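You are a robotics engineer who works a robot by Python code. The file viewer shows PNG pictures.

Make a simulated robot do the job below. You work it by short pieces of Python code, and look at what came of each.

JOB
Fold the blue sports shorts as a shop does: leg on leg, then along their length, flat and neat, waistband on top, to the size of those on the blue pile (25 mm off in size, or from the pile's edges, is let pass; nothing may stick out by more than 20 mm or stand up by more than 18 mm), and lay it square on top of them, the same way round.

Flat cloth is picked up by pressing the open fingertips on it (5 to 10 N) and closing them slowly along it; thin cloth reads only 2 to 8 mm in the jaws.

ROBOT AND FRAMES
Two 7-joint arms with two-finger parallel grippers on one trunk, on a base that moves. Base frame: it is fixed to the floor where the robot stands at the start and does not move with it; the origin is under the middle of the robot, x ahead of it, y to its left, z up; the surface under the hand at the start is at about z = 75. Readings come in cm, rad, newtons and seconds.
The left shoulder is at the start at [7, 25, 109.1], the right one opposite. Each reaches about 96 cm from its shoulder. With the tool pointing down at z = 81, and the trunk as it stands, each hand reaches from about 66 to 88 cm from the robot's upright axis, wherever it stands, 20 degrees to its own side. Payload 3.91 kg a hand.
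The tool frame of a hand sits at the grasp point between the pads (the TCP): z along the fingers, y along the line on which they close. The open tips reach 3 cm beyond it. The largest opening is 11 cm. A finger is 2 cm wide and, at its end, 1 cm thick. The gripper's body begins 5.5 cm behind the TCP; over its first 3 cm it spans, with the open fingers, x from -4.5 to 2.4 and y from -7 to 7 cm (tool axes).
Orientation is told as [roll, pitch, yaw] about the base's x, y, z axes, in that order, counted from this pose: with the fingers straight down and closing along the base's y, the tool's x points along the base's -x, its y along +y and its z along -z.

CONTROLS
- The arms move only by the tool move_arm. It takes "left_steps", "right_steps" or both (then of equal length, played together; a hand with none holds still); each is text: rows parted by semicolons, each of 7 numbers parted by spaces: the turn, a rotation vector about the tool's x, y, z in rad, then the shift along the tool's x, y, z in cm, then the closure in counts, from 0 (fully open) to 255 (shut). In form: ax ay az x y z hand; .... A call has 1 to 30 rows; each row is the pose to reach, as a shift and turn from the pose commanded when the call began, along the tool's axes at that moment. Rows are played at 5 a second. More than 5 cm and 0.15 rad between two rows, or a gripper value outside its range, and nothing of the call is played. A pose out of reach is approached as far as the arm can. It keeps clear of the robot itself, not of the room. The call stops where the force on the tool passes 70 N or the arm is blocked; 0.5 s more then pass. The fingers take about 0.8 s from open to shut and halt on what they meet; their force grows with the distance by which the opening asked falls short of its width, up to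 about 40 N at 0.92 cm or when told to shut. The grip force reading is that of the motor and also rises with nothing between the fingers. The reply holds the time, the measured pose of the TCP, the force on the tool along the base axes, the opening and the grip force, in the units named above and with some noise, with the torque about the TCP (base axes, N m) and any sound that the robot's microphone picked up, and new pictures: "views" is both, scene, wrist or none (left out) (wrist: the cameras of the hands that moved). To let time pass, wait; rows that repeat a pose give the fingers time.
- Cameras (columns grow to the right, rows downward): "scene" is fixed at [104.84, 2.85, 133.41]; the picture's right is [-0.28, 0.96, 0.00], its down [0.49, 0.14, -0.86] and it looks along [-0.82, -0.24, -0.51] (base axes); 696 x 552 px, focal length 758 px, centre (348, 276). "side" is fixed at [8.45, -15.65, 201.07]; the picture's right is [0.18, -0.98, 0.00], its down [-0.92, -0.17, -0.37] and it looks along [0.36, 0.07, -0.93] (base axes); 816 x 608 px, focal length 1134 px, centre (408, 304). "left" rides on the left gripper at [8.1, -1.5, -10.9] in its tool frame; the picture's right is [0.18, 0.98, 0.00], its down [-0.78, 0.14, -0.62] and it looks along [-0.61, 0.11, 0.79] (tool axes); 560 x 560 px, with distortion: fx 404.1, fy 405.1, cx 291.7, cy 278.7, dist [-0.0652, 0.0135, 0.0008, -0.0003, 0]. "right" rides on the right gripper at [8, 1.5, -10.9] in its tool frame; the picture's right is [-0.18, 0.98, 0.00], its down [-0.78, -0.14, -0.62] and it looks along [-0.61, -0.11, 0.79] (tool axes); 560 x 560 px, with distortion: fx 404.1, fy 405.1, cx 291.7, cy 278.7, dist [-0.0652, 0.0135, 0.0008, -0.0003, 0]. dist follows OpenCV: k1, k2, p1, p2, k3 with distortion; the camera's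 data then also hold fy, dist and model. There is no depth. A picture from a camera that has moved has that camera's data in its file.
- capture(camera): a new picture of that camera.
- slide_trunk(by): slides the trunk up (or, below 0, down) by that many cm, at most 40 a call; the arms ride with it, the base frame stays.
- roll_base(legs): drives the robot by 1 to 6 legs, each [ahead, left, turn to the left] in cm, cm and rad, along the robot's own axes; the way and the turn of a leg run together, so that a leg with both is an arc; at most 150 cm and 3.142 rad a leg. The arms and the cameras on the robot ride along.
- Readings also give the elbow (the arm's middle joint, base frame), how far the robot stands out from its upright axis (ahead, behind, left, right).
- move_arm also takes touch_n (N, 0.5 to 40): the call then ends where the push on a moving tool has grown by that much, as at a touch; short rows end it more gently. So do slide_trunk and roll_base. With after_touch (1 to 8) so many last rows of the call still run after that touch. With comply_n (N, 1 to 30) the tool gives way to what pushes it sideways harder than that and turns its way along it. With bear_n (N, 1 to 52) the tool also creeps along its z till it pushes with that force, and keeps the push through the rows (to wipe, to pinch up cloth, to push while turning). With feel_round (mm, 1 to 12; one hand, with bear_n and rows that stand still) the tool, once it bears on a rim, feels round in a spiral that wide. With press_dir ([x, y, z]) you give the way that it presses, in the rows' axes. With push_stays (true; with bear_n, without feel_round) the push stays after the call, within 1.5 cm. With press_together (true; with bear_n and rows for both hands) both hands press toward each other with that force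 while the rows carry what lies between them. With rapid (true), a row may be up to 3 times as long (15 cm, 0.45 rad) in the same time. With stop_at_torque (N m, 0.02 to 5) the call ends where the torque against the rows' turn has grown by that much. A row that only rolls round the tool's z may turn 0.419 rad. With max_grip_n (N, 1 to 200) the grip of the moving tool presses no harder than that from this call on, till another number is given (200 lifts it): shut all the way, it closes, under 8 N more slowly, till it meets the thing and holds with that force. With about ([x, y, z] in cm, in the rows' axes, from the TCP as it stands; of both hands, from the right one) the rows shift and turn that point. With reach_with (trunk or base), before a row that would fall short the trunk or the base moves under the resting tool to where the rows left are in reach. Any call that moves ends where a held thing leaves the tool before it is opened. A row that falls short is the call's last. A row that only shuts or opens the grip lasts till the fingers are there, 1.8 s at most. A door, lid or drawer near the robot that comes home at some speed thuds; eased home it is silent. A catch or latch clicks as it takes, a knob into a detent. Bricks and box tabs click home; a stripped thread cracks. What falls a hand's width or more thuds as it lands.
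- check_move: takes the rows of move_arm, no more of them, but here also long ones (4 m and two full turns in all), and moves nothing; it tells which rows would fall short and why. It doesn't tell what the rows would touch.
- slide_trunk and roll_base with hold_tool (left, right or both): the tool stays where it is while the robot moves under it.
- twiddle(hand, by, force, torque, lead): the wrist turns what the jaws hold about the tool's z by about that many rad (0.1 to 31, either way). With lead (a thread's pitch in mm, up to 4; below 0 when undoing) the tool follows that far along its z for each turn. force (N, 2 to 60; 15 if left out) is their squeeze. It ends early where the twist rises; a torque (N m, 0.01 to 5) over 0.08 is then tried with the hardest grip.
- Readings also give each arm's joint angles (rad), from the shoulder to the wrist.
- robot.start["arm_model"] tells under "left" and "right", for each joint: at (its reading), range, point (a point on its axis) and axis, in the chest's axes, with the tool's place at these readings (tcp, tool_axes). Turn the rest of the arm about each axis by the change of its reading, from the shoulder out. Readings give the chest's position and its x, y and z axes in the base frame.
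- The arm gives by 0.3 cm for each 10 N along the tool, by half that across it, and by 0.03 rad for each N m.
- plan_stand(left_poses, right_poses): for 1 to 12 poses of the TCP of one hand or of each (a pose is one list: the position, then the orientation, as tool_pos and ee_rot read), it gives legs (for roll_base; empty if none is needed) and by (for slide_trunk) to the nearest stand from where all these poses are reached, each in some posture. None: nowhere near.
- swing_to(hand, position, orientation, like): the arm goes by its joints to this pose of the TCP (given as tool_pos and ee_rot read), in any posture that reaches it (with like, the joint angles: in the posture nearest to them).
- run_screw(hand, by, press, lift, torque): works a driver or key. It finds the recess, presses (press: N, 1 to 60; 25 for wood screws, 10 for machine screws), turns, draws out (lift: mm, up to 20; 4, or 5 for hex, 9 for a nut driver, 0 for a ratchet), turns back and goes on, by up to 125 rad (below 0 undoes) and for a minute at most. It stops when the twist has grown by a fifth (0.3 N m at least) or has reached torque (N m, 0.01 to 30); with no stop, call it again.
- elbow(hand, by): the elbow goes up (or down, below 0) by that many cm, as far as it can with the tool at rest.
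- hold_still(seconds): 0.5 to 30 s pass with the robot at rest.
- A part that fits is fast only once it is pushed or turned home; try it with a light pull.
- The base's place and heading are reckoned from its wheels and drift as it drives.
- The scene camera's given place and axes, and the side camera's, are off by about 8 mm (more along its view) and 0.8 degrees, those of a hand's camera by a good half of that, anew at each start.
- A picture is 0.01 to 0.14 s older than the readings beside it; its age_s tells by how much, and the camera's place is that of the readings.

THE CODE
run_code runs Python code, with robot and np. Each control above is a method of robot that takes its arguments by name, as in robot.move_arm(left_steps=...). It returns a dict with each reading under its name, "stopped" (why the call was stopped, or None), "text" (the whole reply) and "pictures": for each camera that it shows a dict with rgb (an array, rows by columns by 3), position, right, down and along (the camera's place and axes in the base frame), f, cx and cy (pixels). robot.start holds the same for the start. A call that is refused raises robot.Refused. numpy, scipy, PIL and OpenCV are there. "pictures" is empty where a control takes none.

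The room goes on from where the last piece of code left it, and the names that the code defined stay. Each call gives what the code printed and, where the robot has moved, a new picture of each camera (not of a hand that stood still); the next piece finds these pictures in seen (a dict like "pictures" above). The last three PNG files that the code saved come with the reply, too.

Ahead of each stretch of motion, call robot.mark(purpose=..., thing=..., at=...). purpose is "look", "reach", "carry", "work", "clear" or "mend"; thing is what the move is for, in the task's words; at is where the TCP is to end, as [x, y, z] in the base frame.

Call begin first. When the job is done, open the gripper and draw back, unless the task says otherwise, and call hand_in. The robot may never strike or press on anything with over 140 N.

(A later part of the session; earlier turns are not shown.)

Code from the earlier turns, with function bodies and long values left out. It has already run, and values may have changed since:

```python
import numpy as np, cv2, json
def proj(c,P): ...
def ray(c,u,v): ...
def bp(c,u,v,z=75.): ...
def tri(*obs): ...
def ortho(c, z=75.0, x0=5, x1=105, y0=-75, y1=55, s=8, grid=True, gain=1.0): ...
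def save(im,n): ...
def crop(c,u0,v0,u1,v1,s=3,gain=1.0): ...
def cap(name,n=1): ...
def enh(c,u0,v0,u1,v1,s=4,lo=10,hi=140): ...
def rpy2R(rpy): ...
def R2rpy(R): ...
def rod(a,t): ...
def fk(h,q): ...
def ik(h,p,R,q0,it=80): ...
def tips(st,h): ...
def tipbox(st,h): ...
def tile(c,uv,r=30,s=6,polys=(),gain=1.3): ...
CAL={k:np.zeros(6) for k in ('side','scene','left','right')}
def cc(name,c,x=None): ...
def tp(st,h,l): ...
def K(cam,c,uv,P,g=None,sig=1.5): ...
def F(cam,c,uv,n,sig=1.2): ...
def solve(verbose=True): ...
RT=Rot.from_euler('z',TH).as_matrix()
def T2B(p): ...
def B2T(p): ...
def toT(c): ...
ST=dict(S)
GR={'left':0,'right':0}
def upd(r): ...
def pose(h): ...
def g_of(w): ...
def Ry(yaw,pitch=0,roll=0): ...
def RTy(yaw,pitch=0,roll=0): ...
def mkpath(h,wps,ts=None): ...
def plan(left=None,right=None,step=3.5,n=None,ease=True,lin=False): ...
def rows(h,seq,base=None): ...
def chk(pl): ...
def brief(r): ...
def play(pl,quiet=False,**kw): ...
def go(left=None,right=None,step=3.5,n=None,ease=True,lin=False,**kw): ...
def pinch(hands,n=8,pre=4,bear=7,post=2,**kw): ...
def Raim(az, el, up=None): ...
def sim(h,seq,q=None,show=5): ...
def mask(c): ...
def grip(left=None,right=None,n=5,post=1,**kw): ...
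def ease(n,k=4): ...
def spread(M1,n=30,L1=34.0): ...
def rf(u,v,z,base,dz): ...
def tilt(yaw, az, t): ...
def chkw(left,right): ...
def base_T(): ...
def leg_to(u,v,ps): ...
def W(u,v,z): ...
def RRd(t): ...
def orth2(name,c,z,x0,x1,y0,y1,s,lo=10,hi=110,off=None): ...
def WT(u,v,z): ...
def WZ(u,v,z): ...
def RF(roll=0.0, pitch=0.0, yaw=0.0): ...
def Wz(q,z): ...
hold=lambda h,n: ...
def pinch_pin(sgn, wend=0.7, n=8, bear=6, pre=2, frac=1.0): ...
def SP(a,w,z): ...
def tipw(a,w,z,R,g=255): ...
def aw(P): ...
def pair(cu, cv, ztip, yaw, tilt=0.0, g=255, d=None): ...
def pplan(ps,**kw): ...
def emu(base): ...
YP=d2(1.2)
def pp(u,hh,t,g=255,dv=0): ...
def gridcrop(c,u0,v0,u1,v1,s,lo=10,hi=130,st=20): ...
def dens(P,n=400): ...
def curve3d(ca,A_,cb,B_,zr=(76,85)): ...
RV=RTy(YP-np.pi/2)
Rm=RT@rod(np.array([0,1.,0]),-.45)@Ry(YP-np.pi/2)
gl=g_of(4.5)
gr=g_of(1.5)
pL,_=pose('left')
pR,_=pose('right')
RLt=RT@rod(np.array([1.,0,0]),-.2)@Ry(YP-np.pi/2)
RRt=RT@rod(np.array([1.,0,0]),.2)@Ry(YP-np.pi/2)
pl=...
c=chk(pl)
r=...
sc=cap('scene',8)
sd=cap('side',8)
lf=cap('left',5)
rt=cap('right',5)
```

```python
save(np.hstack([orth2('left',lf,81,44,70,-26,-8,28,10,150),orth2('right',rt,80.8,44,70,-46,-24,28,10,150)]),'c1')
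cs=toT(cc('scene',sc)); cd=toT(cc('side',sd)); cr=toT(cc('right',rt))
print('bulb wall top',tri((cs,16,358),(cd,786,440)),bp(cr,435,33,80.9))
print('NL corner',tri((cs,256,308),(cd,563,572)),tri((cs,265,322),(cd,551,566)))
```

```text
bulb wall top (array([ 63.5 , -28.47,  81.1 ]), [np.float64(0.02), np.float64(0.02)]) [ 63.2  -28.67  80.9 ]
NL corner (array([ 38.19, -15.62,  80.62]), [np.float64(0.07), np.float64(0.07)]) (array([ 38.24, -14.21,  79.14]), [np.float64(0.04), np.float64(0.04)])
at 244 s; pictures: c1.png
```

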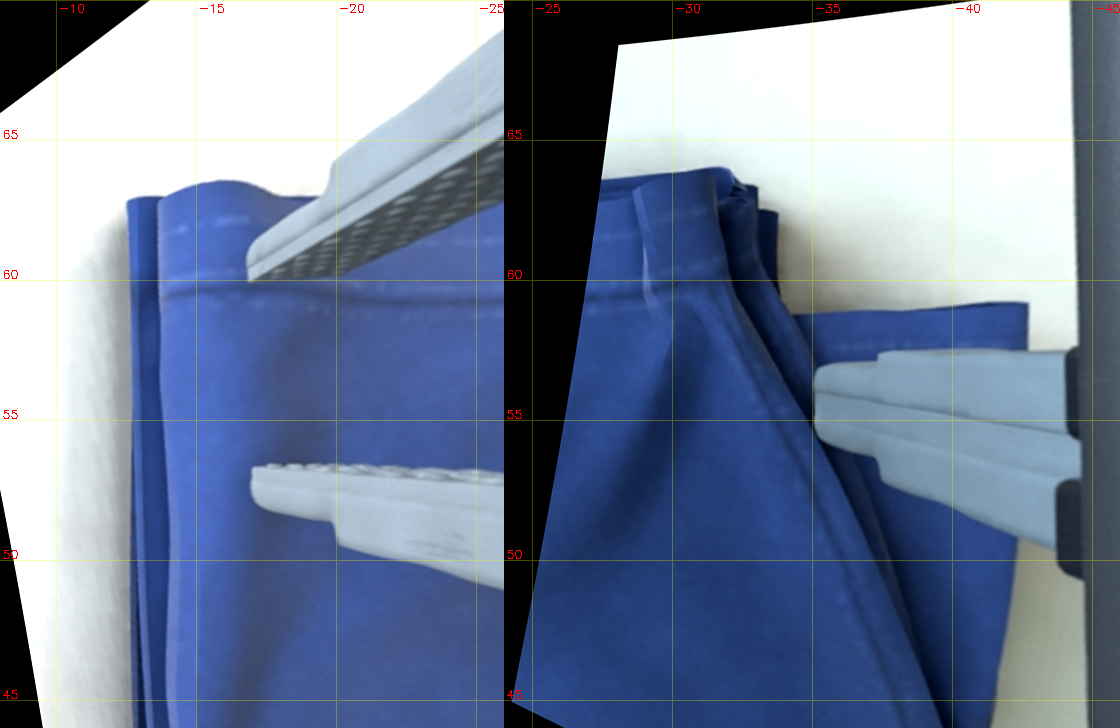

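```python
def tw(u,v,z,R,g=None): return (W(u,v,z)-3*R[:,2],R,g)
g7=g_of(7)
robot.mark(purpose='work',thing='waistband of the folded blue sports shorts: press it flat',at=list(np.round(W(61.7,-32.5,81.5),1)))
pl=plan(left=[tw(57.3,-15.4,84,RLt,g7),tw(57.4,-15.7,80.4,RLt,g7)],right=[tw(61,-30.3,84.5,RRt,255),tw(61.7,-29.6,81.8,RRt,255)],step=1.5)
c=chk(pl)
if 'every row' in c['text']:
    r=play(pl,quiet=True)
    r=upd(robot.move_arm(left_steps=hold('left',7),bear_n=10,push_stays=True)); brief(r)
    r=go(right=[tw(61.7,-29.8,80.3,RRt),tw(61.7,-31.0,79.8,RRt),tw(61.7,-31.8,79.6,RRt)],step=.6,views='both')
    save(enh(r['pictures']['scene'],0,200,300,500,3,10,130),'c1')
```

```text
every row is in reach
t=248.0 stopped=None
 l T[ 57.5 -15.4  82.8] B[ 46.7 -36.9  82.8] rpy[-0.01 -0.2  -1.96] F[-0.3, -0.2, 9.6] w=6.94 gf=0.0
 r T[ 61.7 -30.3  84.8] B[ 44.6 -52.2  84.8] rpy[ 0.    0.2  -1.96] F[0.5, -0.4, -0.7] w=0.00 gf=30.5
left joints allow a turn about the tool's z of: [2.269, -4.014]
t=250.7 stopped=None
 l T[ 57.5 -15.4  82.8] B[ 46.7 -36.9  82.8] rpy[-0.01 -0.2  -1.96] F[-0.3, -0.2, 9.6] w=6.94 gf=0.2
 r T[ 61.7 -32.3  82.5] B[ 43.9 -54.1  82.5] rpy[ 0.    0.2  -1.96] F[0.2, -0.3, -0.1] w=0.00 gf=31.5
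right joints allow a turn about the tool's z of: [3.84, -2.094]
at 251 s; pictures: scene, right, left, side, c1.png
```

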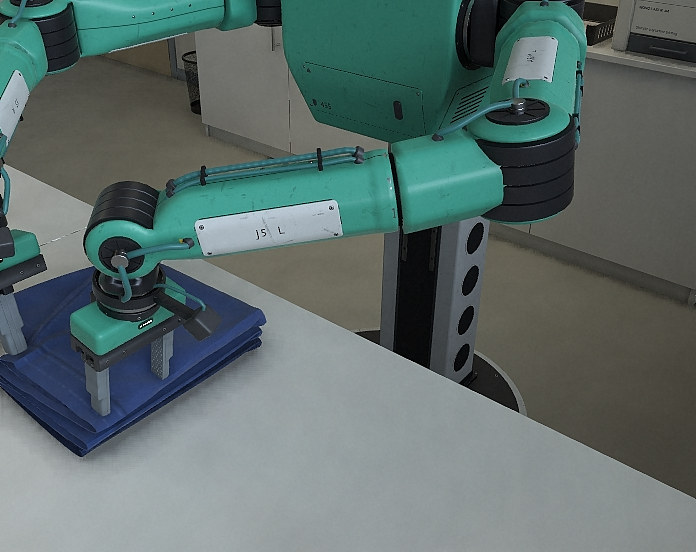

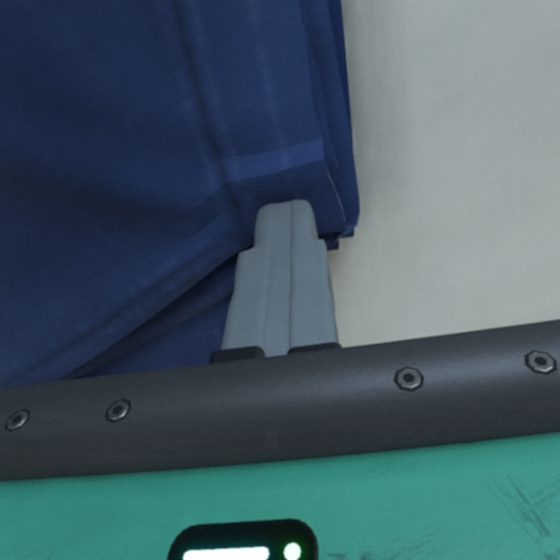

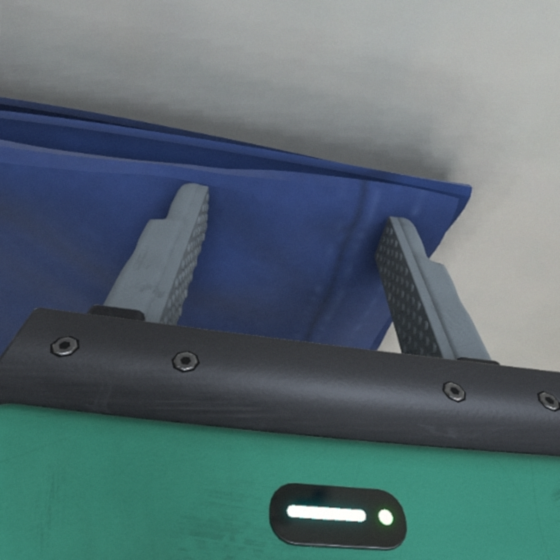

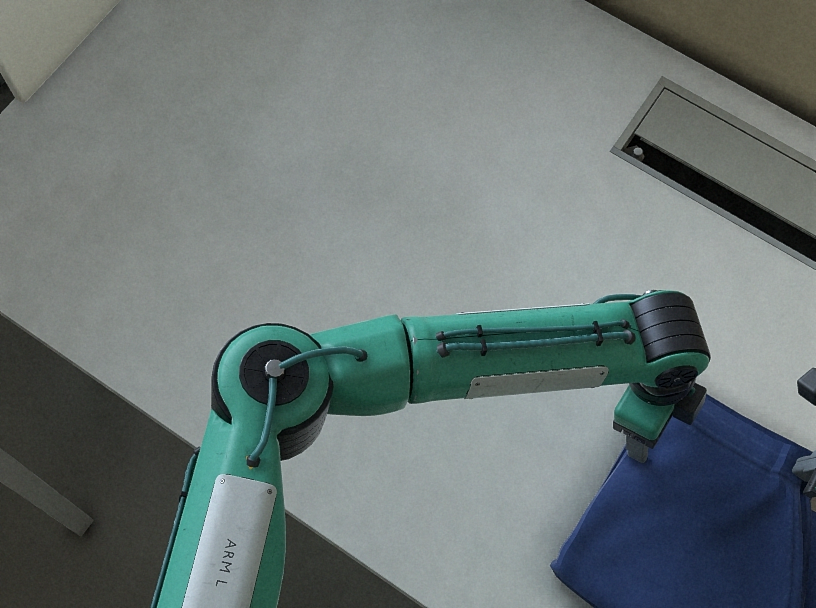

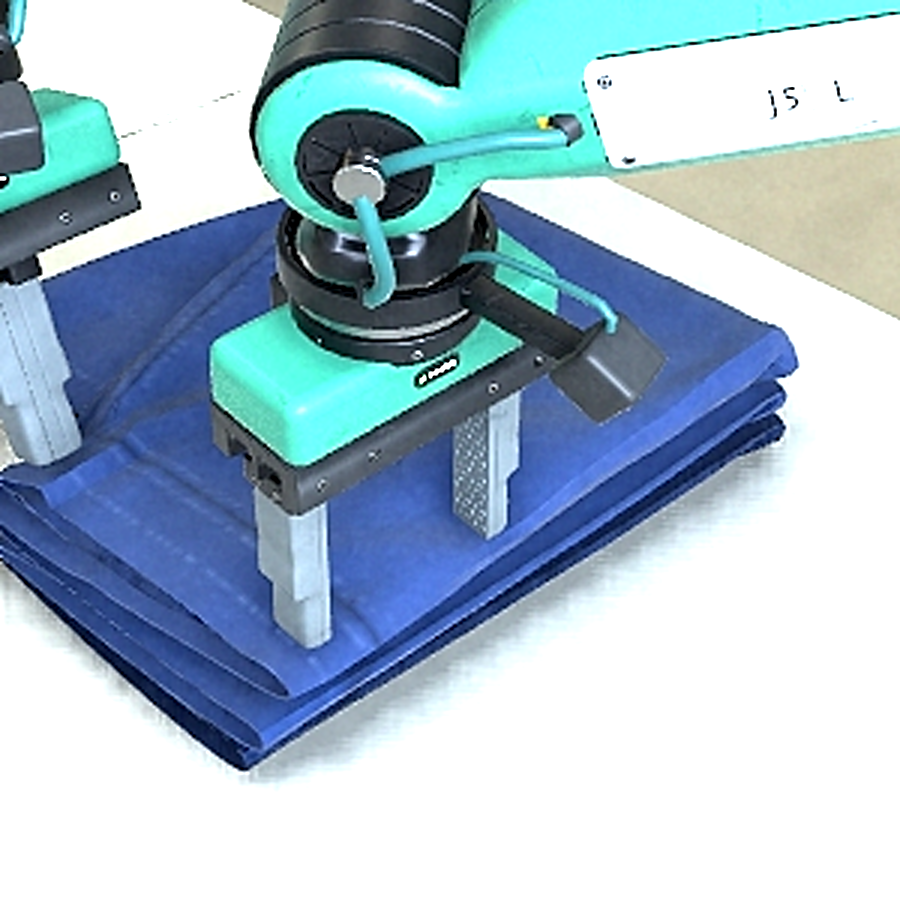

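```python
print(brief() if False else '')
print({k:(v if not isinstance(v,(dict,)) else '...') for k,v in ST.items() if k not in ('text','pictures')})
```

```text
{'stopped': None, 't': 250.7, 'left_tool_pos': [46.71, -36.88, 82.78], 'left_ee_rot': [-0.009, -0.197, -1.955], 'left_wrist_force': [-0.3, -0.2, 9.6], 'left_wrist_torque': [0.14, 0.33, 0.01], 'left_grip_width': 6.94, 'left_grasp_force': 0.2, 'left_joint angles': [1.494, 0.464, -1.67, 1.307, 1.677, -1.279, -0.744], 'left_elbow': [34.2, 0.59, 107.19], 'right_tool_pos': [43.9, -54.06, 82.51], 'right_ee_rot': [0.005, 0.201, -1.958], 'right_wrist_force': [0.2, -0.3, -0.1], 'right_wrist_torque': [0.05, 0.03, 0.01], 'right_grip_width': 0.0, 'right_grasp_force': 31.5, 'right_joint angles': [1.504, 0.278, -1.7, 1.066, -1.414, 1.264, -0.817], 'right_elbow': [7.59, -69.7, 107.41], 'trunk travel left (down, up)': [-53.7, 40.3], 'robot x, y, heading': [-21.78, -20.94, -0.398], 'stands out': [79.0, 29.0, 49.0, 42.0], 'chest position': [-21.37, -20.84, 110.2], 'chest axes': [[0.9237, -0.383, -0.0041], [0.383, 0.9237, -0.0001], [0.0039, -0.0015, 1.0]], 'arm_model': '...', "left joints allow a turn about the tool's z of": [2.269, -4.014], 'stopped in row 5 (left hand)': "the force on the tool changed by as much as was asked; the commanded pose now lies on the row's line, as far along as the tool got", 'left_mean force': [0.21, 0.75, 6.76], 'right_mean force': [0.38, -0.3, -0.71], "right joints allow a turn about the tool's z of": [3.84, -2.094], 'stopped in row 6 (left hand)': "the force on the tool changed by as much as was asked; the commanded pose now lies on the row's line, as far along as the tool got", 'stopped in row 6 (right hand)': "the force on the tool changed by as much as was asked; the commanded pose now lies on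 the row's line, as far along as the tool got", 'stopped in row 7 (right hand)': "the force on the tool changed by as much as was asked; the commanded pose now lies on the row's line, as far along as the tool got", 'left_still pressing with': 10}
at 251 s; pictures: none, as the robot has not moved
```

```python
sc=cap('scene',6); sd=cap('side',4); rc=cap('right',4)
save(enh(sc,0,200,300,500,3,10,130),'a.png')
save(enh(rc,0,0,560,560,1.6,10,150),'b.png')
save(sd['rgb'],'c.png')
```

```text
at 251 s; pictures: a.png.png, b.png.png, c.png.png
```

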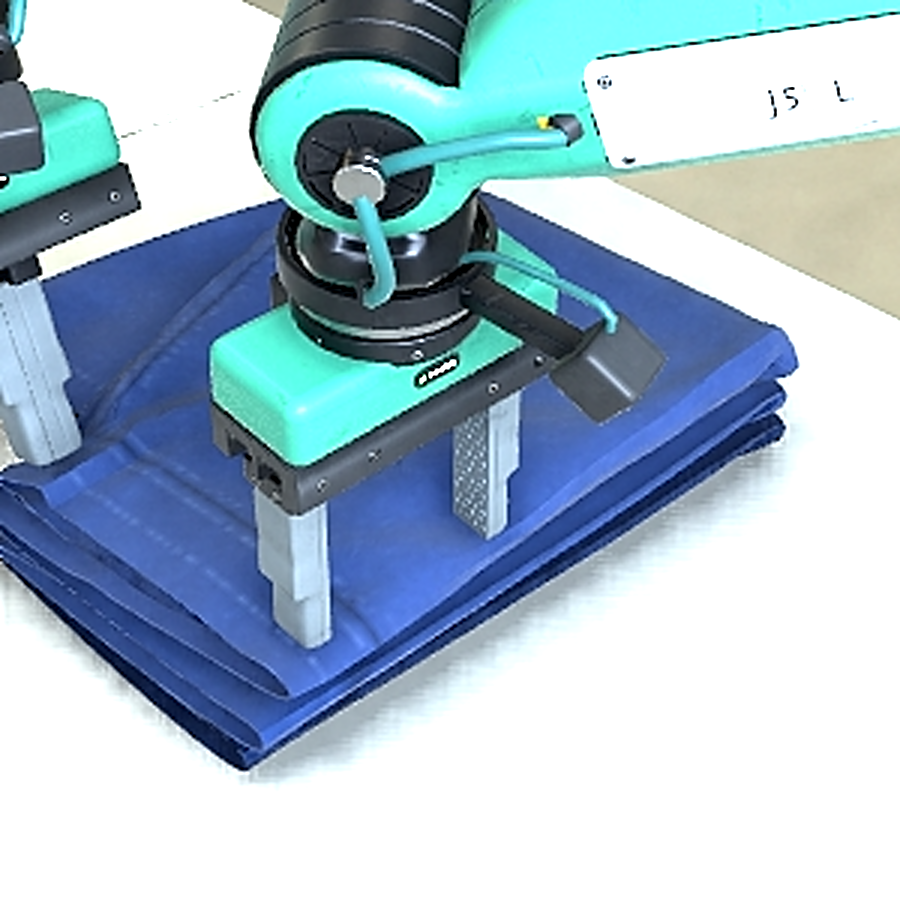

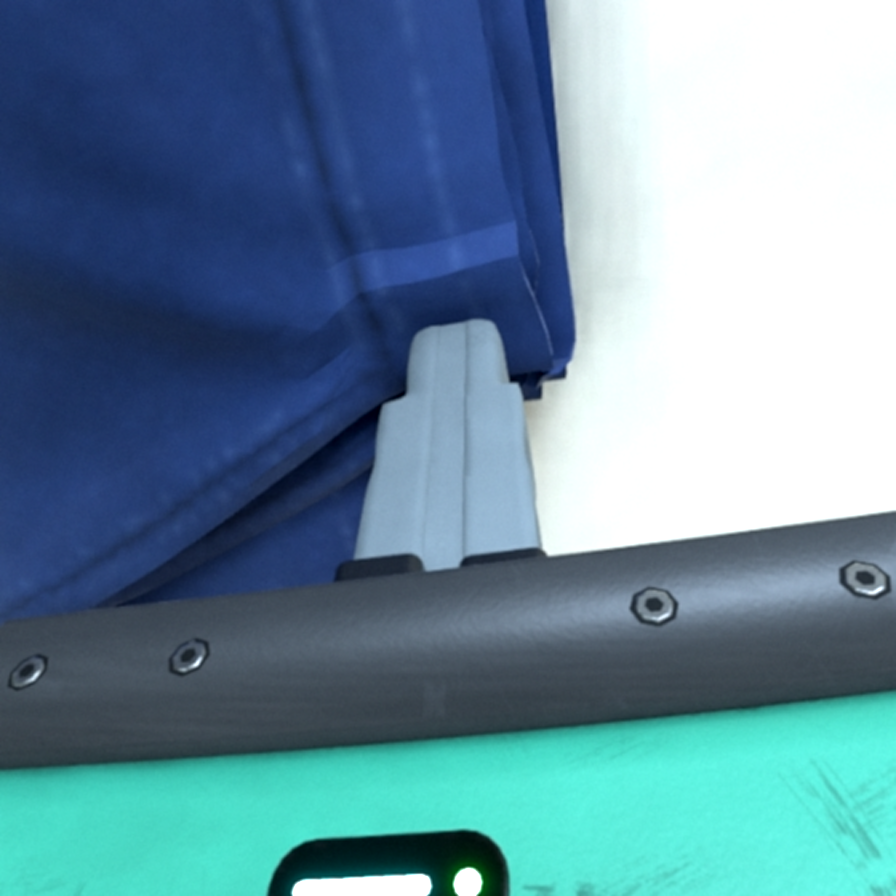

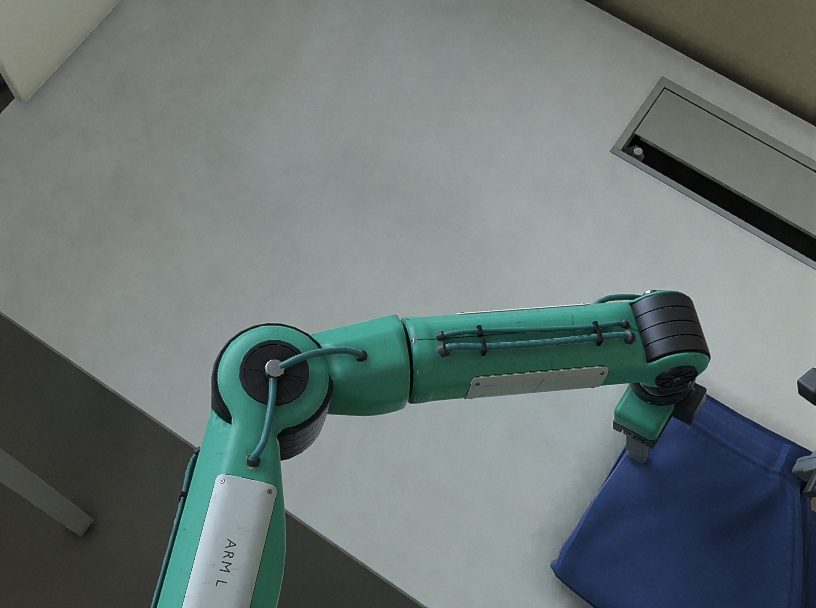

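```python
p,R=pose('right')
robot.mark(purpose='work',thing='blue sports shorts (press the waistband corner flat)',at=[float(p[0]),float(p[1]),float(p[2]-1)])
r=upd(robot.move_arm(right_steps=hold('right',8),bear_n=10)); brief(r)
sc=cap('scene',6); rc=cap('right',4)
save(enh(sc,0,280,200,480,4.5,10,130),'a')
save(enh(rc,0,0,560,560,1.6,10,150),'b')
```

```text
t=252.8 stopped=None
 l T[ 57.4 -15.5  82.4] B[ 46.6 -36.9  82.4] rpy[ 0.   -0.2  -1.96] F[-1.4, -0.7, 8.5] w=6.94 gf=0.1
 r T[ 61.7 -32.1  81.4] B[ 44.  -53.9  81.4] rpy[ 0.01  0.2  -1.96] F[-1.0, -1.9, 10.4] w=0.00 gf=31.0
right joints allow a turn about the tool's z of: [3.84, -2.094]
at 253 s; pictures: scene, right, left, side, a.png, b.png
```

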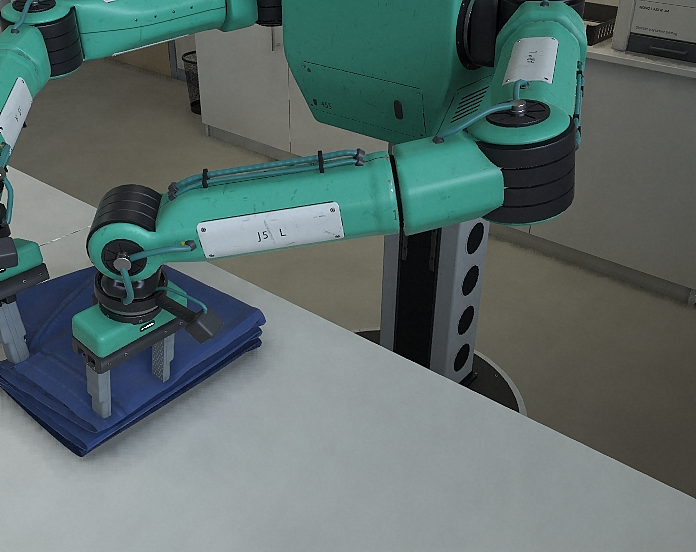

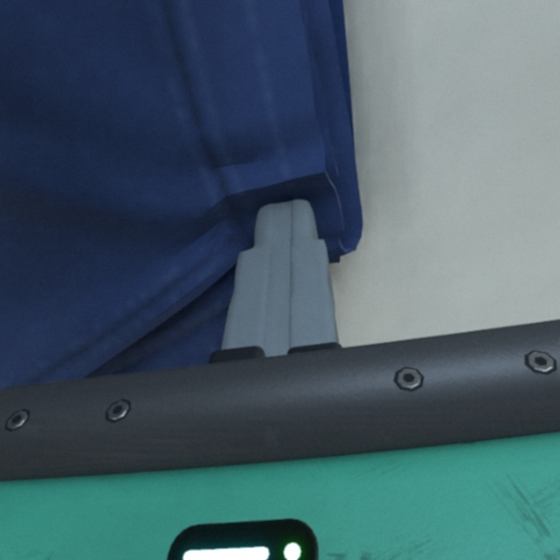

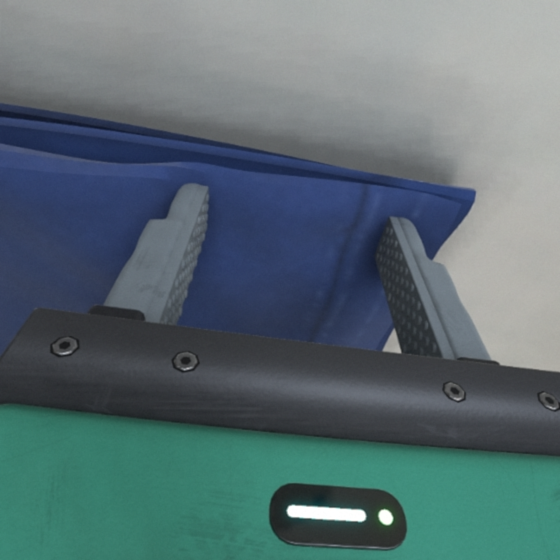

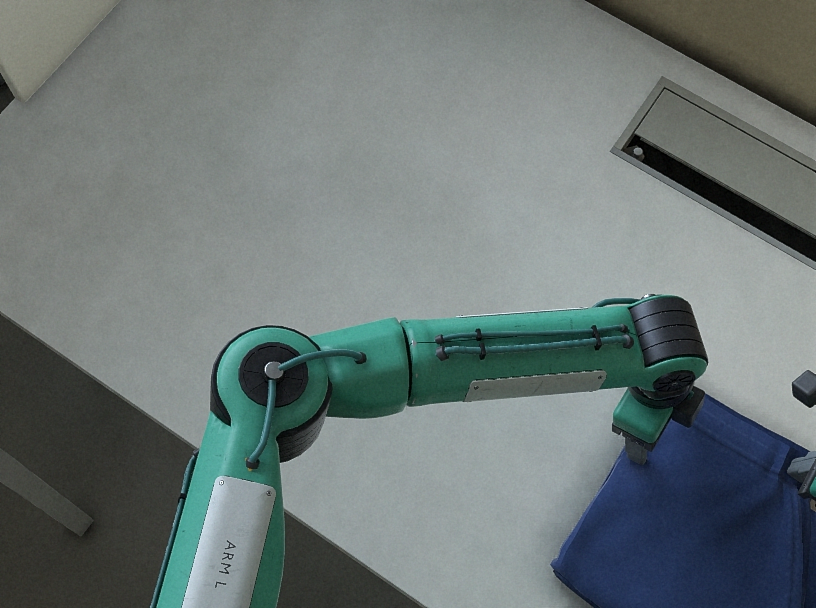

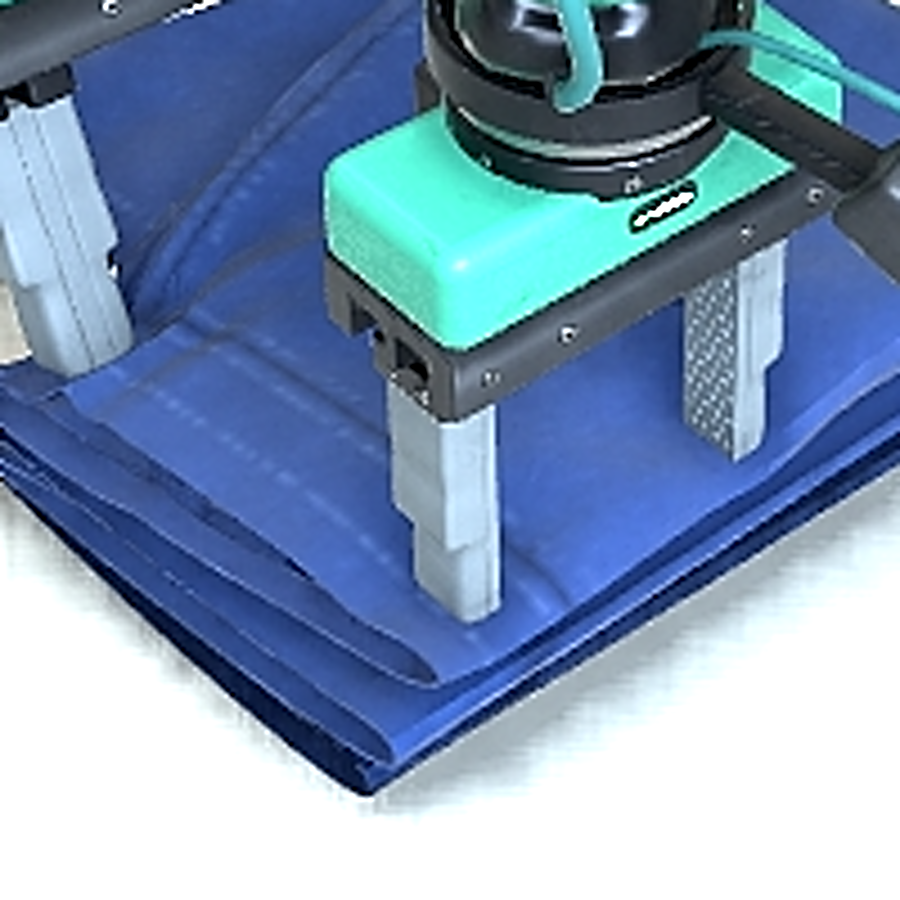

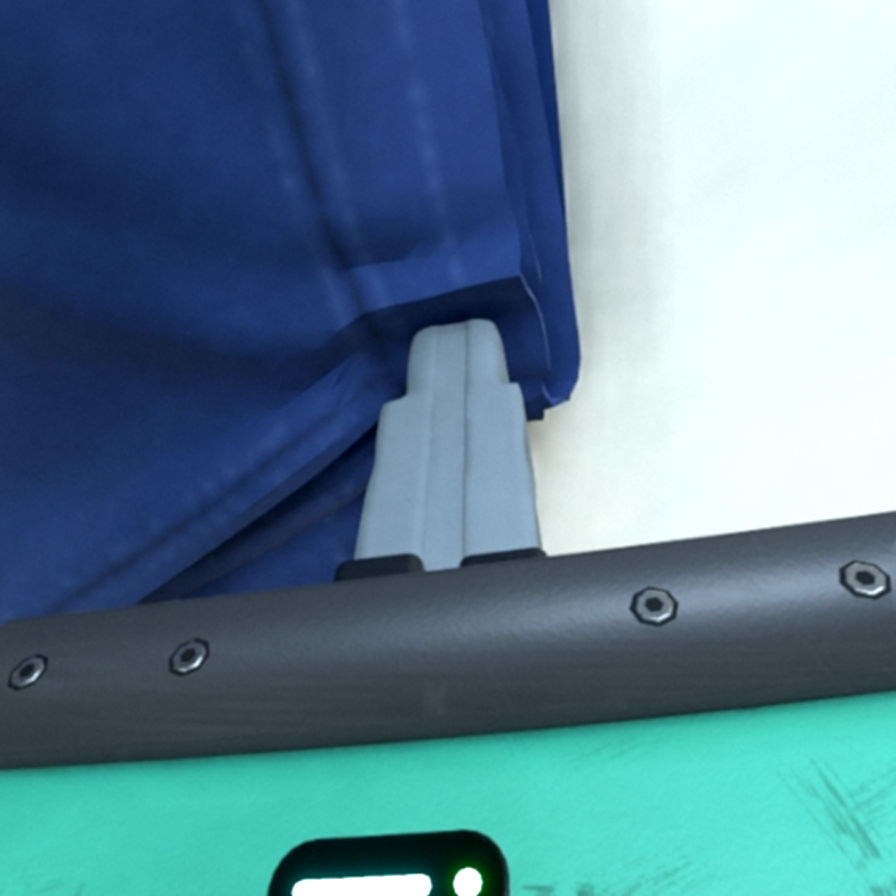

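```python
sd=cap('side',6)
save(enh(sd,736,400,816,500,9,10,120),'a')
save(enh(sc,0,330,80,420,10,10,130),'b')
S=toT(cc('scene',sc)); D=toT(cc('side',sd))
print(list(CAL.keys()))
Rr=toT(cc('right',rc)) if 'right' in CAL else toT(rc)
print(tri((S,12.2,366.6),(Rr,325.2,171.5)))
print(tri((S,12.2,366.6),(toT(rc),325.2,171.5)))
```

```text
['side', 'scene', 'left', 'right']
(array([ 63.59, -29.69,  79.31]), [np.float64(0.03), np.float64(0.03)])
(array([ 63.47, -29.65,  79.28]), [np.float64(0.16), np.float64(0.16)])
at 253 s; pictures: a.png, b.png
```

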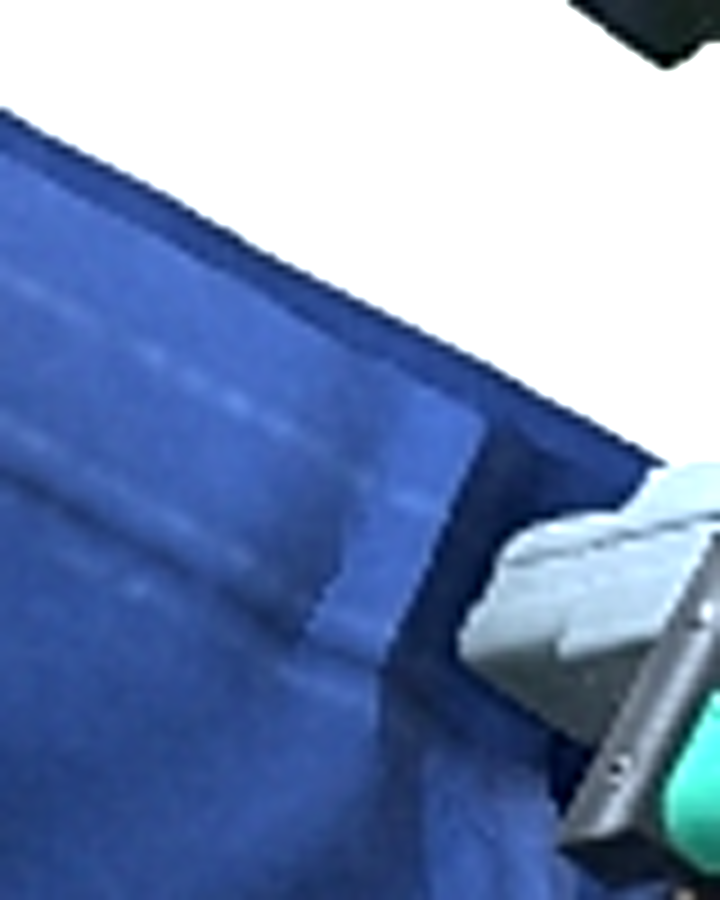

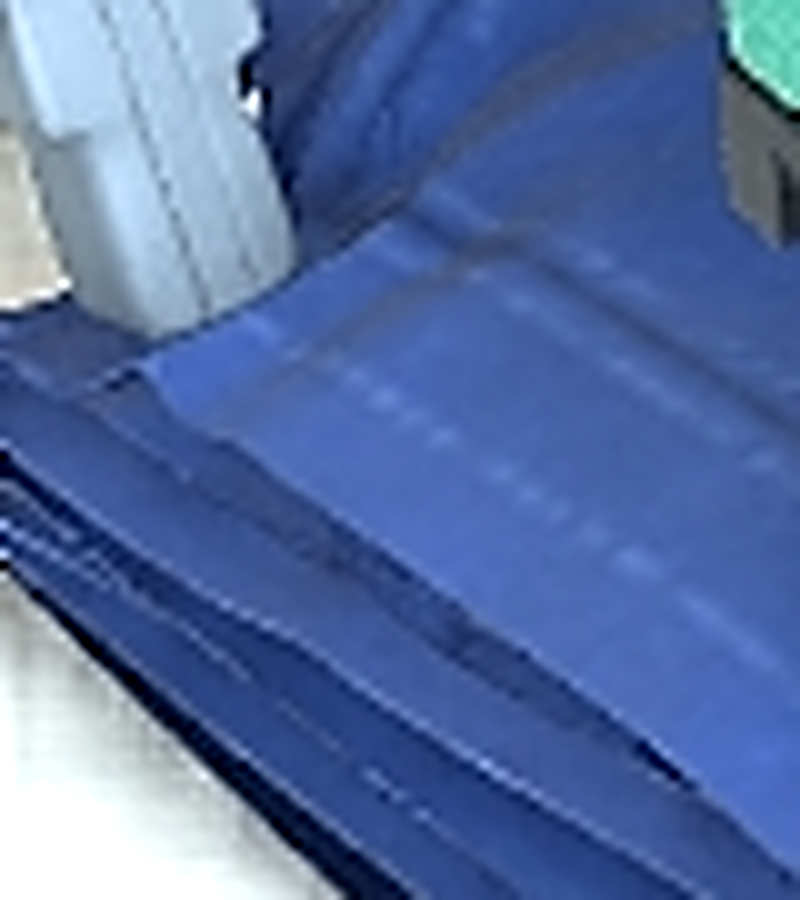

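```python
pl_,Rl_=pose('left'); pr_,Rr_=pose('right')
print(B2T(pl_),B2T(pr_))
L=[(pl_+np.array([0,0,3.5]),RLt,GR['left']),(W(55,-9,92),RLt,GR['left']//2),(W(51,-1,99),RLt,0)]
Rw=[(pr_+np.array([0,0,4.5]),RRt,GR['right']),(W(58,-35,92),RRt,120),(W(52,-39,99),RRt,0)]
plc=plan(left=L,right=Rw,step=3.0)
print(len(plc['left']))
for a,b in zip(plc['left'],plc['right']): print(np.round(B2T(a[0]),1),int(a[2]),np.round(B2T(b[0]),1),int(b[2]))
chk(plc)
```

```text
[ 57.4  -15.46  82.35] [ 61.74 -32.11  81.42]
11
[ 57.4 -15.5  83. ] 93 [ 61.7 -32.1  82.3] 255
[ 57.4 -15.5  84.2] 93 [ 61.7 -32.1  83.9] 255
[ 57.4 -15.5  86. ] 91 [ 61.7 -32.1  86.1] 251
[ 56.9 -14.1  88.2] 75 [ 61.  -32.7  88.3] 206
[ 55.9 -11.3  90.2] 60 [ 59.4 -33.9  90.3] 160
[54.9 -8.7 92.2] 44 [ 57.8 -35.1  92.2] 116
[53.9 -6.5 94.2] 31 [ 56.3 -36.2  94.2] 82
[52.8 -4.3 96.2] 19 [ 54.7 -37.3  96.2] 49
[51.9 -2.7 97.6] 9 [ 53.4 -38.1  97.6] 24
[51.3 -1.6 98.5] 3 [ 52.5 -38.7  98.5] 8
[51. -1. 99.] 0 [ 52. -39.  99.] 0
every row is in reach
at 253 s; pictures: scene, side
```

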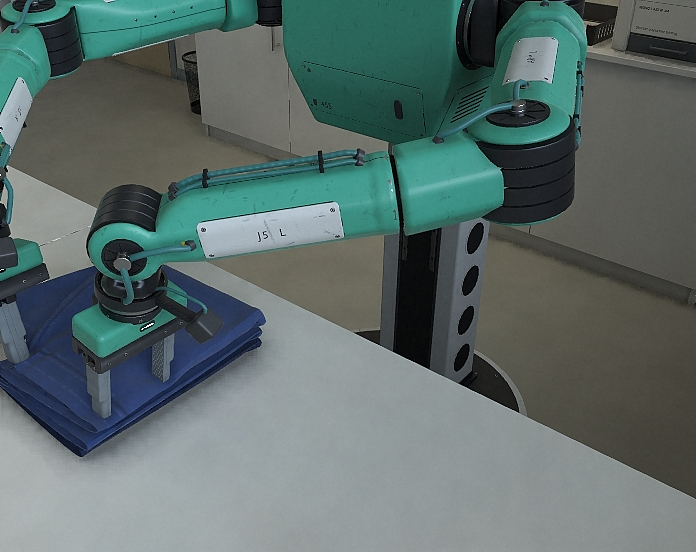

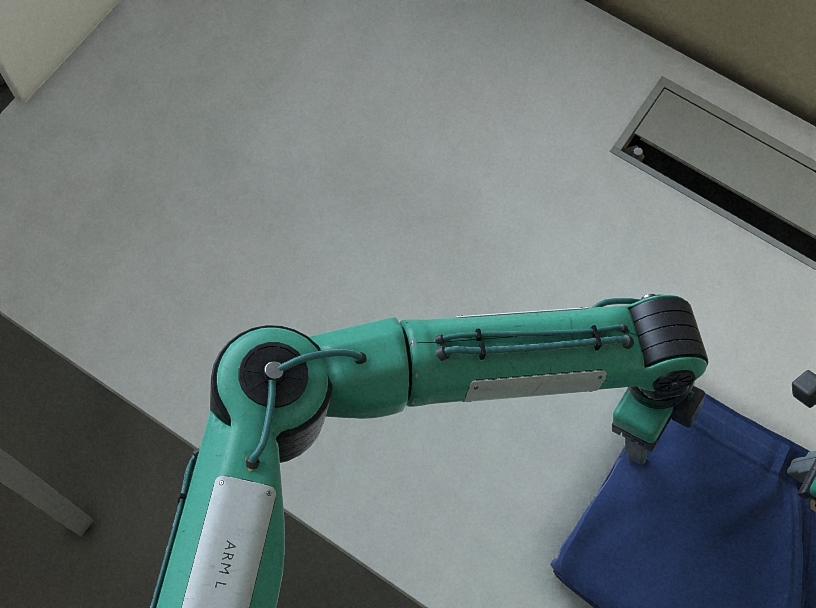

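```python
L=[(pl_+np.array([0,0,3.5]),RLt,GR['left']),(W(54.5,-9,92),RLt,GR['left']//2),(W(49,-1,100),RLt,0)]
Rw=[(pr_+np.array([0,0,4.5]),RRt,GR['right']),(W(58,-33,92),RRt,120),(W(51,-34,100),RRt,0)]
plc=plan(left=L,right=Rw,step=3.0)
c=chk(plc)
if 'every row' in c['text']:
    robot.mark(purpose='clear',thing='blue sports shorts',at=[float(x) for x in W(51,-34,100)])
    r=play(plc)
sc=cap('scene',8); sd=cap('side',6); rc=cap('right',4); lc=cap('left',4)
save(enh(sc,0,220,300,480,3.5,10,130),'a')
save(enh(rc,0,0,560,400,2,10,150),'b')
save(enh(lc,0,0,560,400,2,10,150),'c')
```

```text
every row is in reach
t=256.3 stopped=None
 l T[49.  -0.9 99.4] B[ 44.6 -20.2  99.4] rpy[-0.01 -0.2  -1.95] F[0.3, -0.1, 0.4] w=11.00 gf=0.1
 r T[ 51.  -33.9  99.5] B[ 33.5 -51.4  99.5] rpy[ 0.    0.19 -1.95] F[0.0, -0.4, -0.8] w=11.00 gf=0.0
left joints allow a turn about the tool's z of: [2.269, -3.84] | right joints allow a turn about the tool's z of: [4.014, -2.443]
at 256 s; pictures: scene, right, left, side, a.png, b.png, c.png
```

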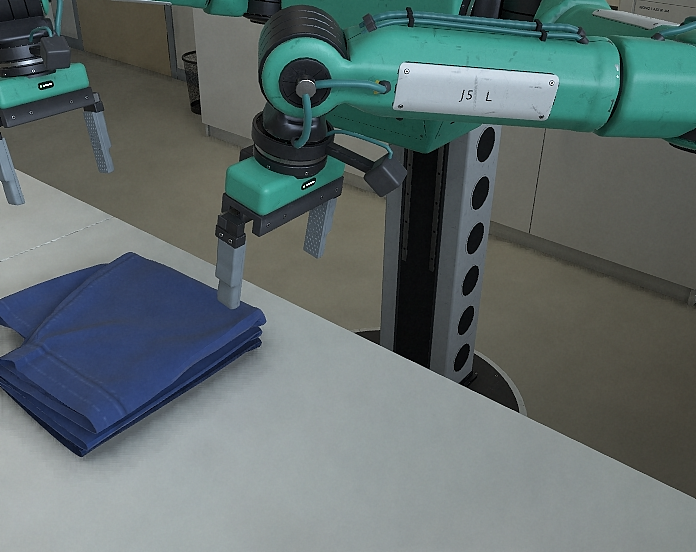

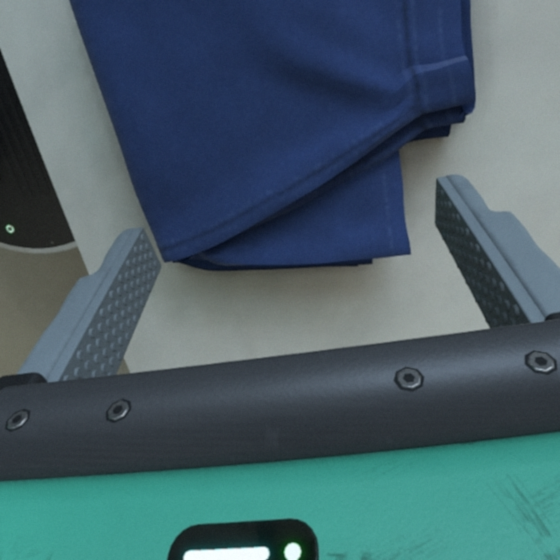

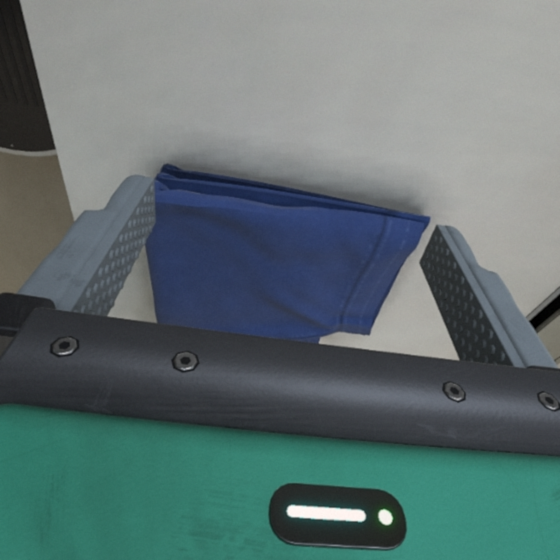

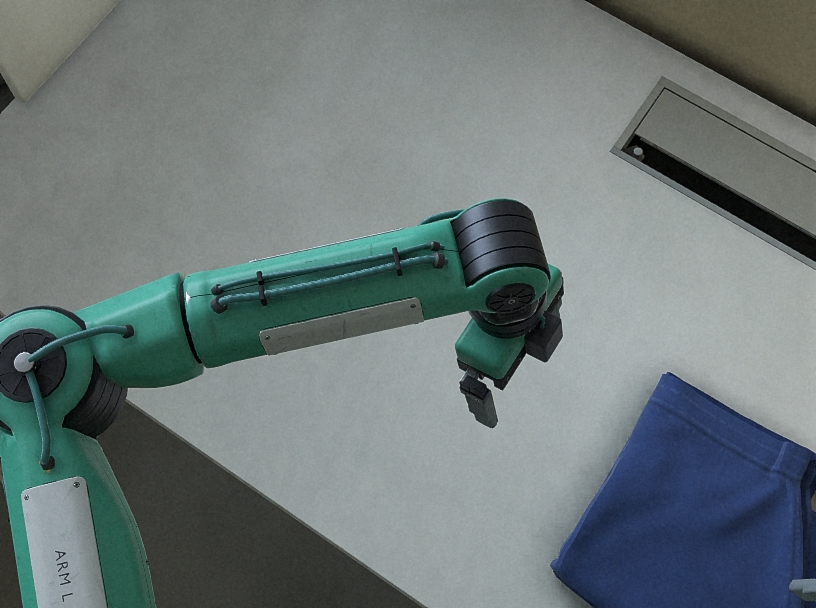

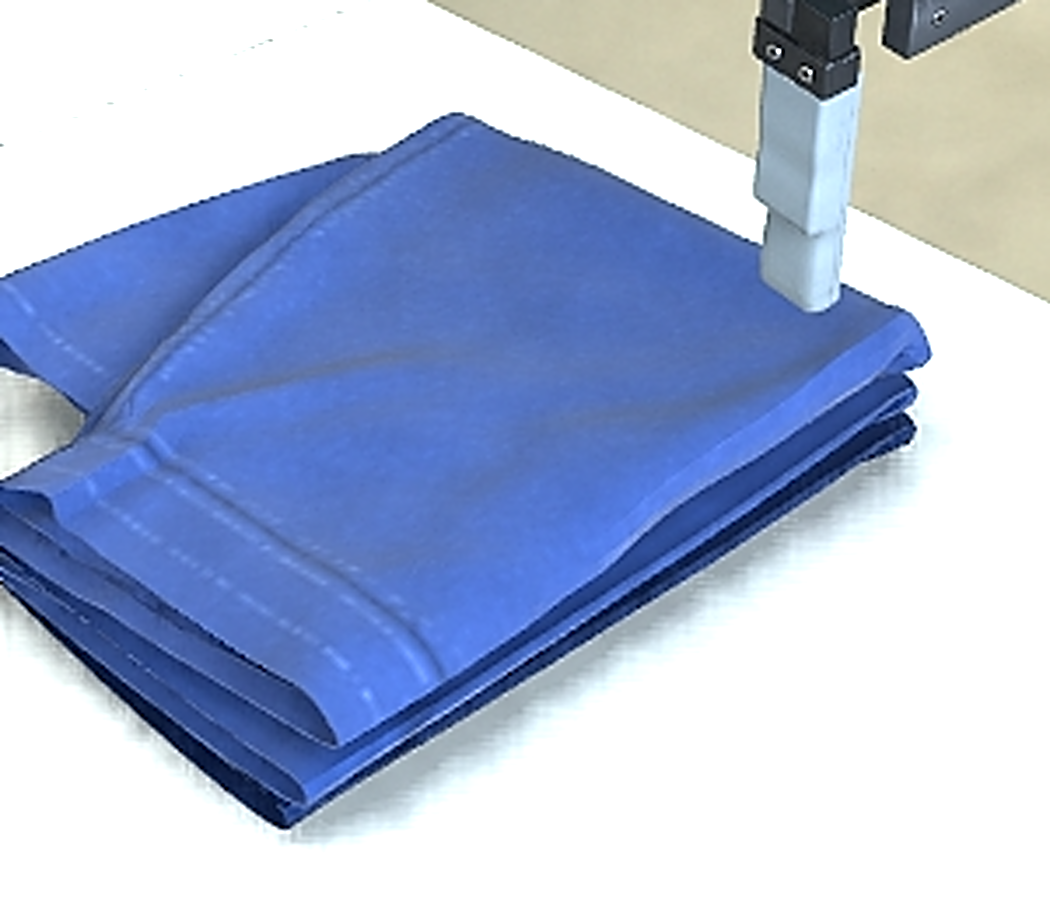

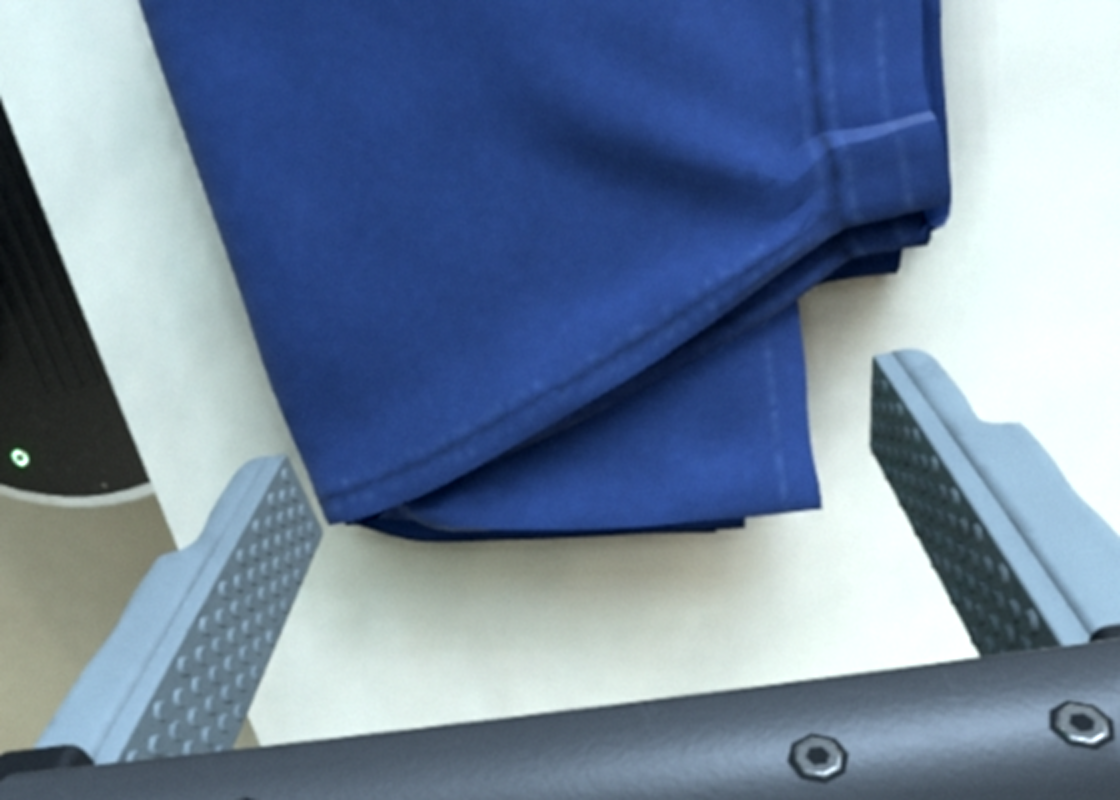

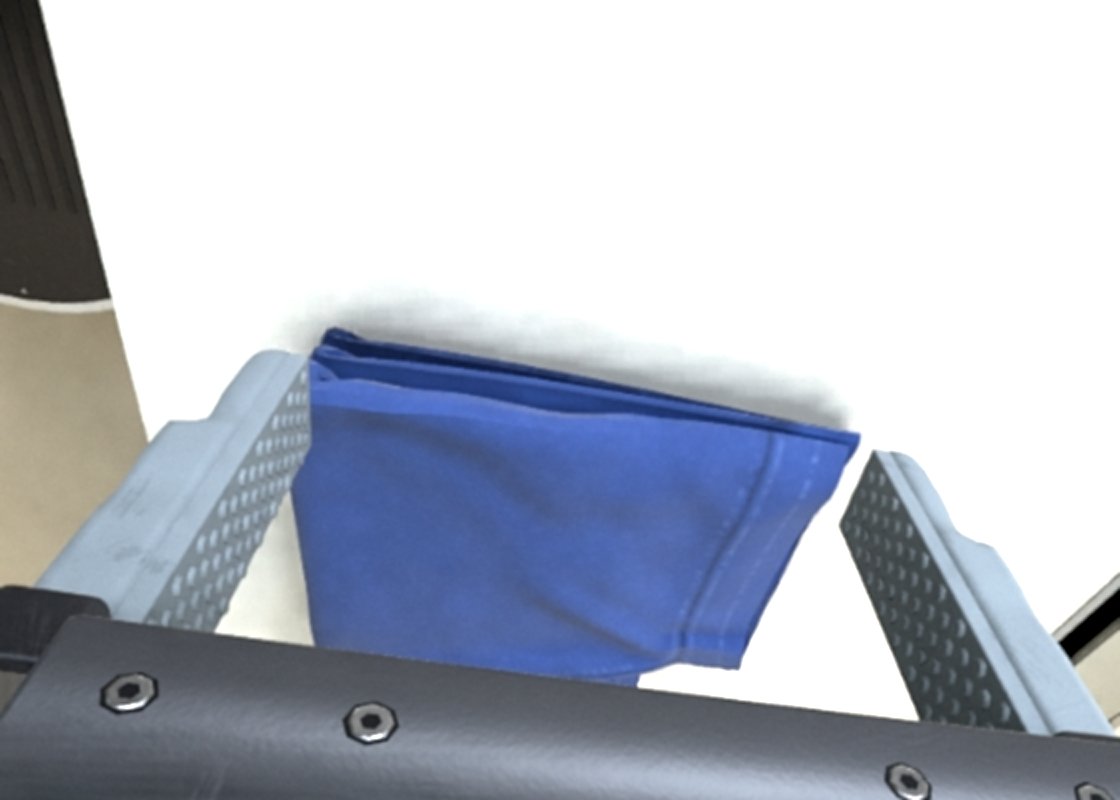

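```python
S=toT(cc('scene',sc)); D=toT(cc('side',sd)); Rr=toT(cc('right',rc)); Lc=toT(cc('left',lc))
save(enh(sc,0,310,130,470,6.5,10,130),'a')
save(enh(sd,640,360,816,520,6,10,120),'b')
save(enh(rc,340,20,500,180,6,10,150),'c')
```

```text
at 256 s; pictures: a.png, b.png, c.png
```

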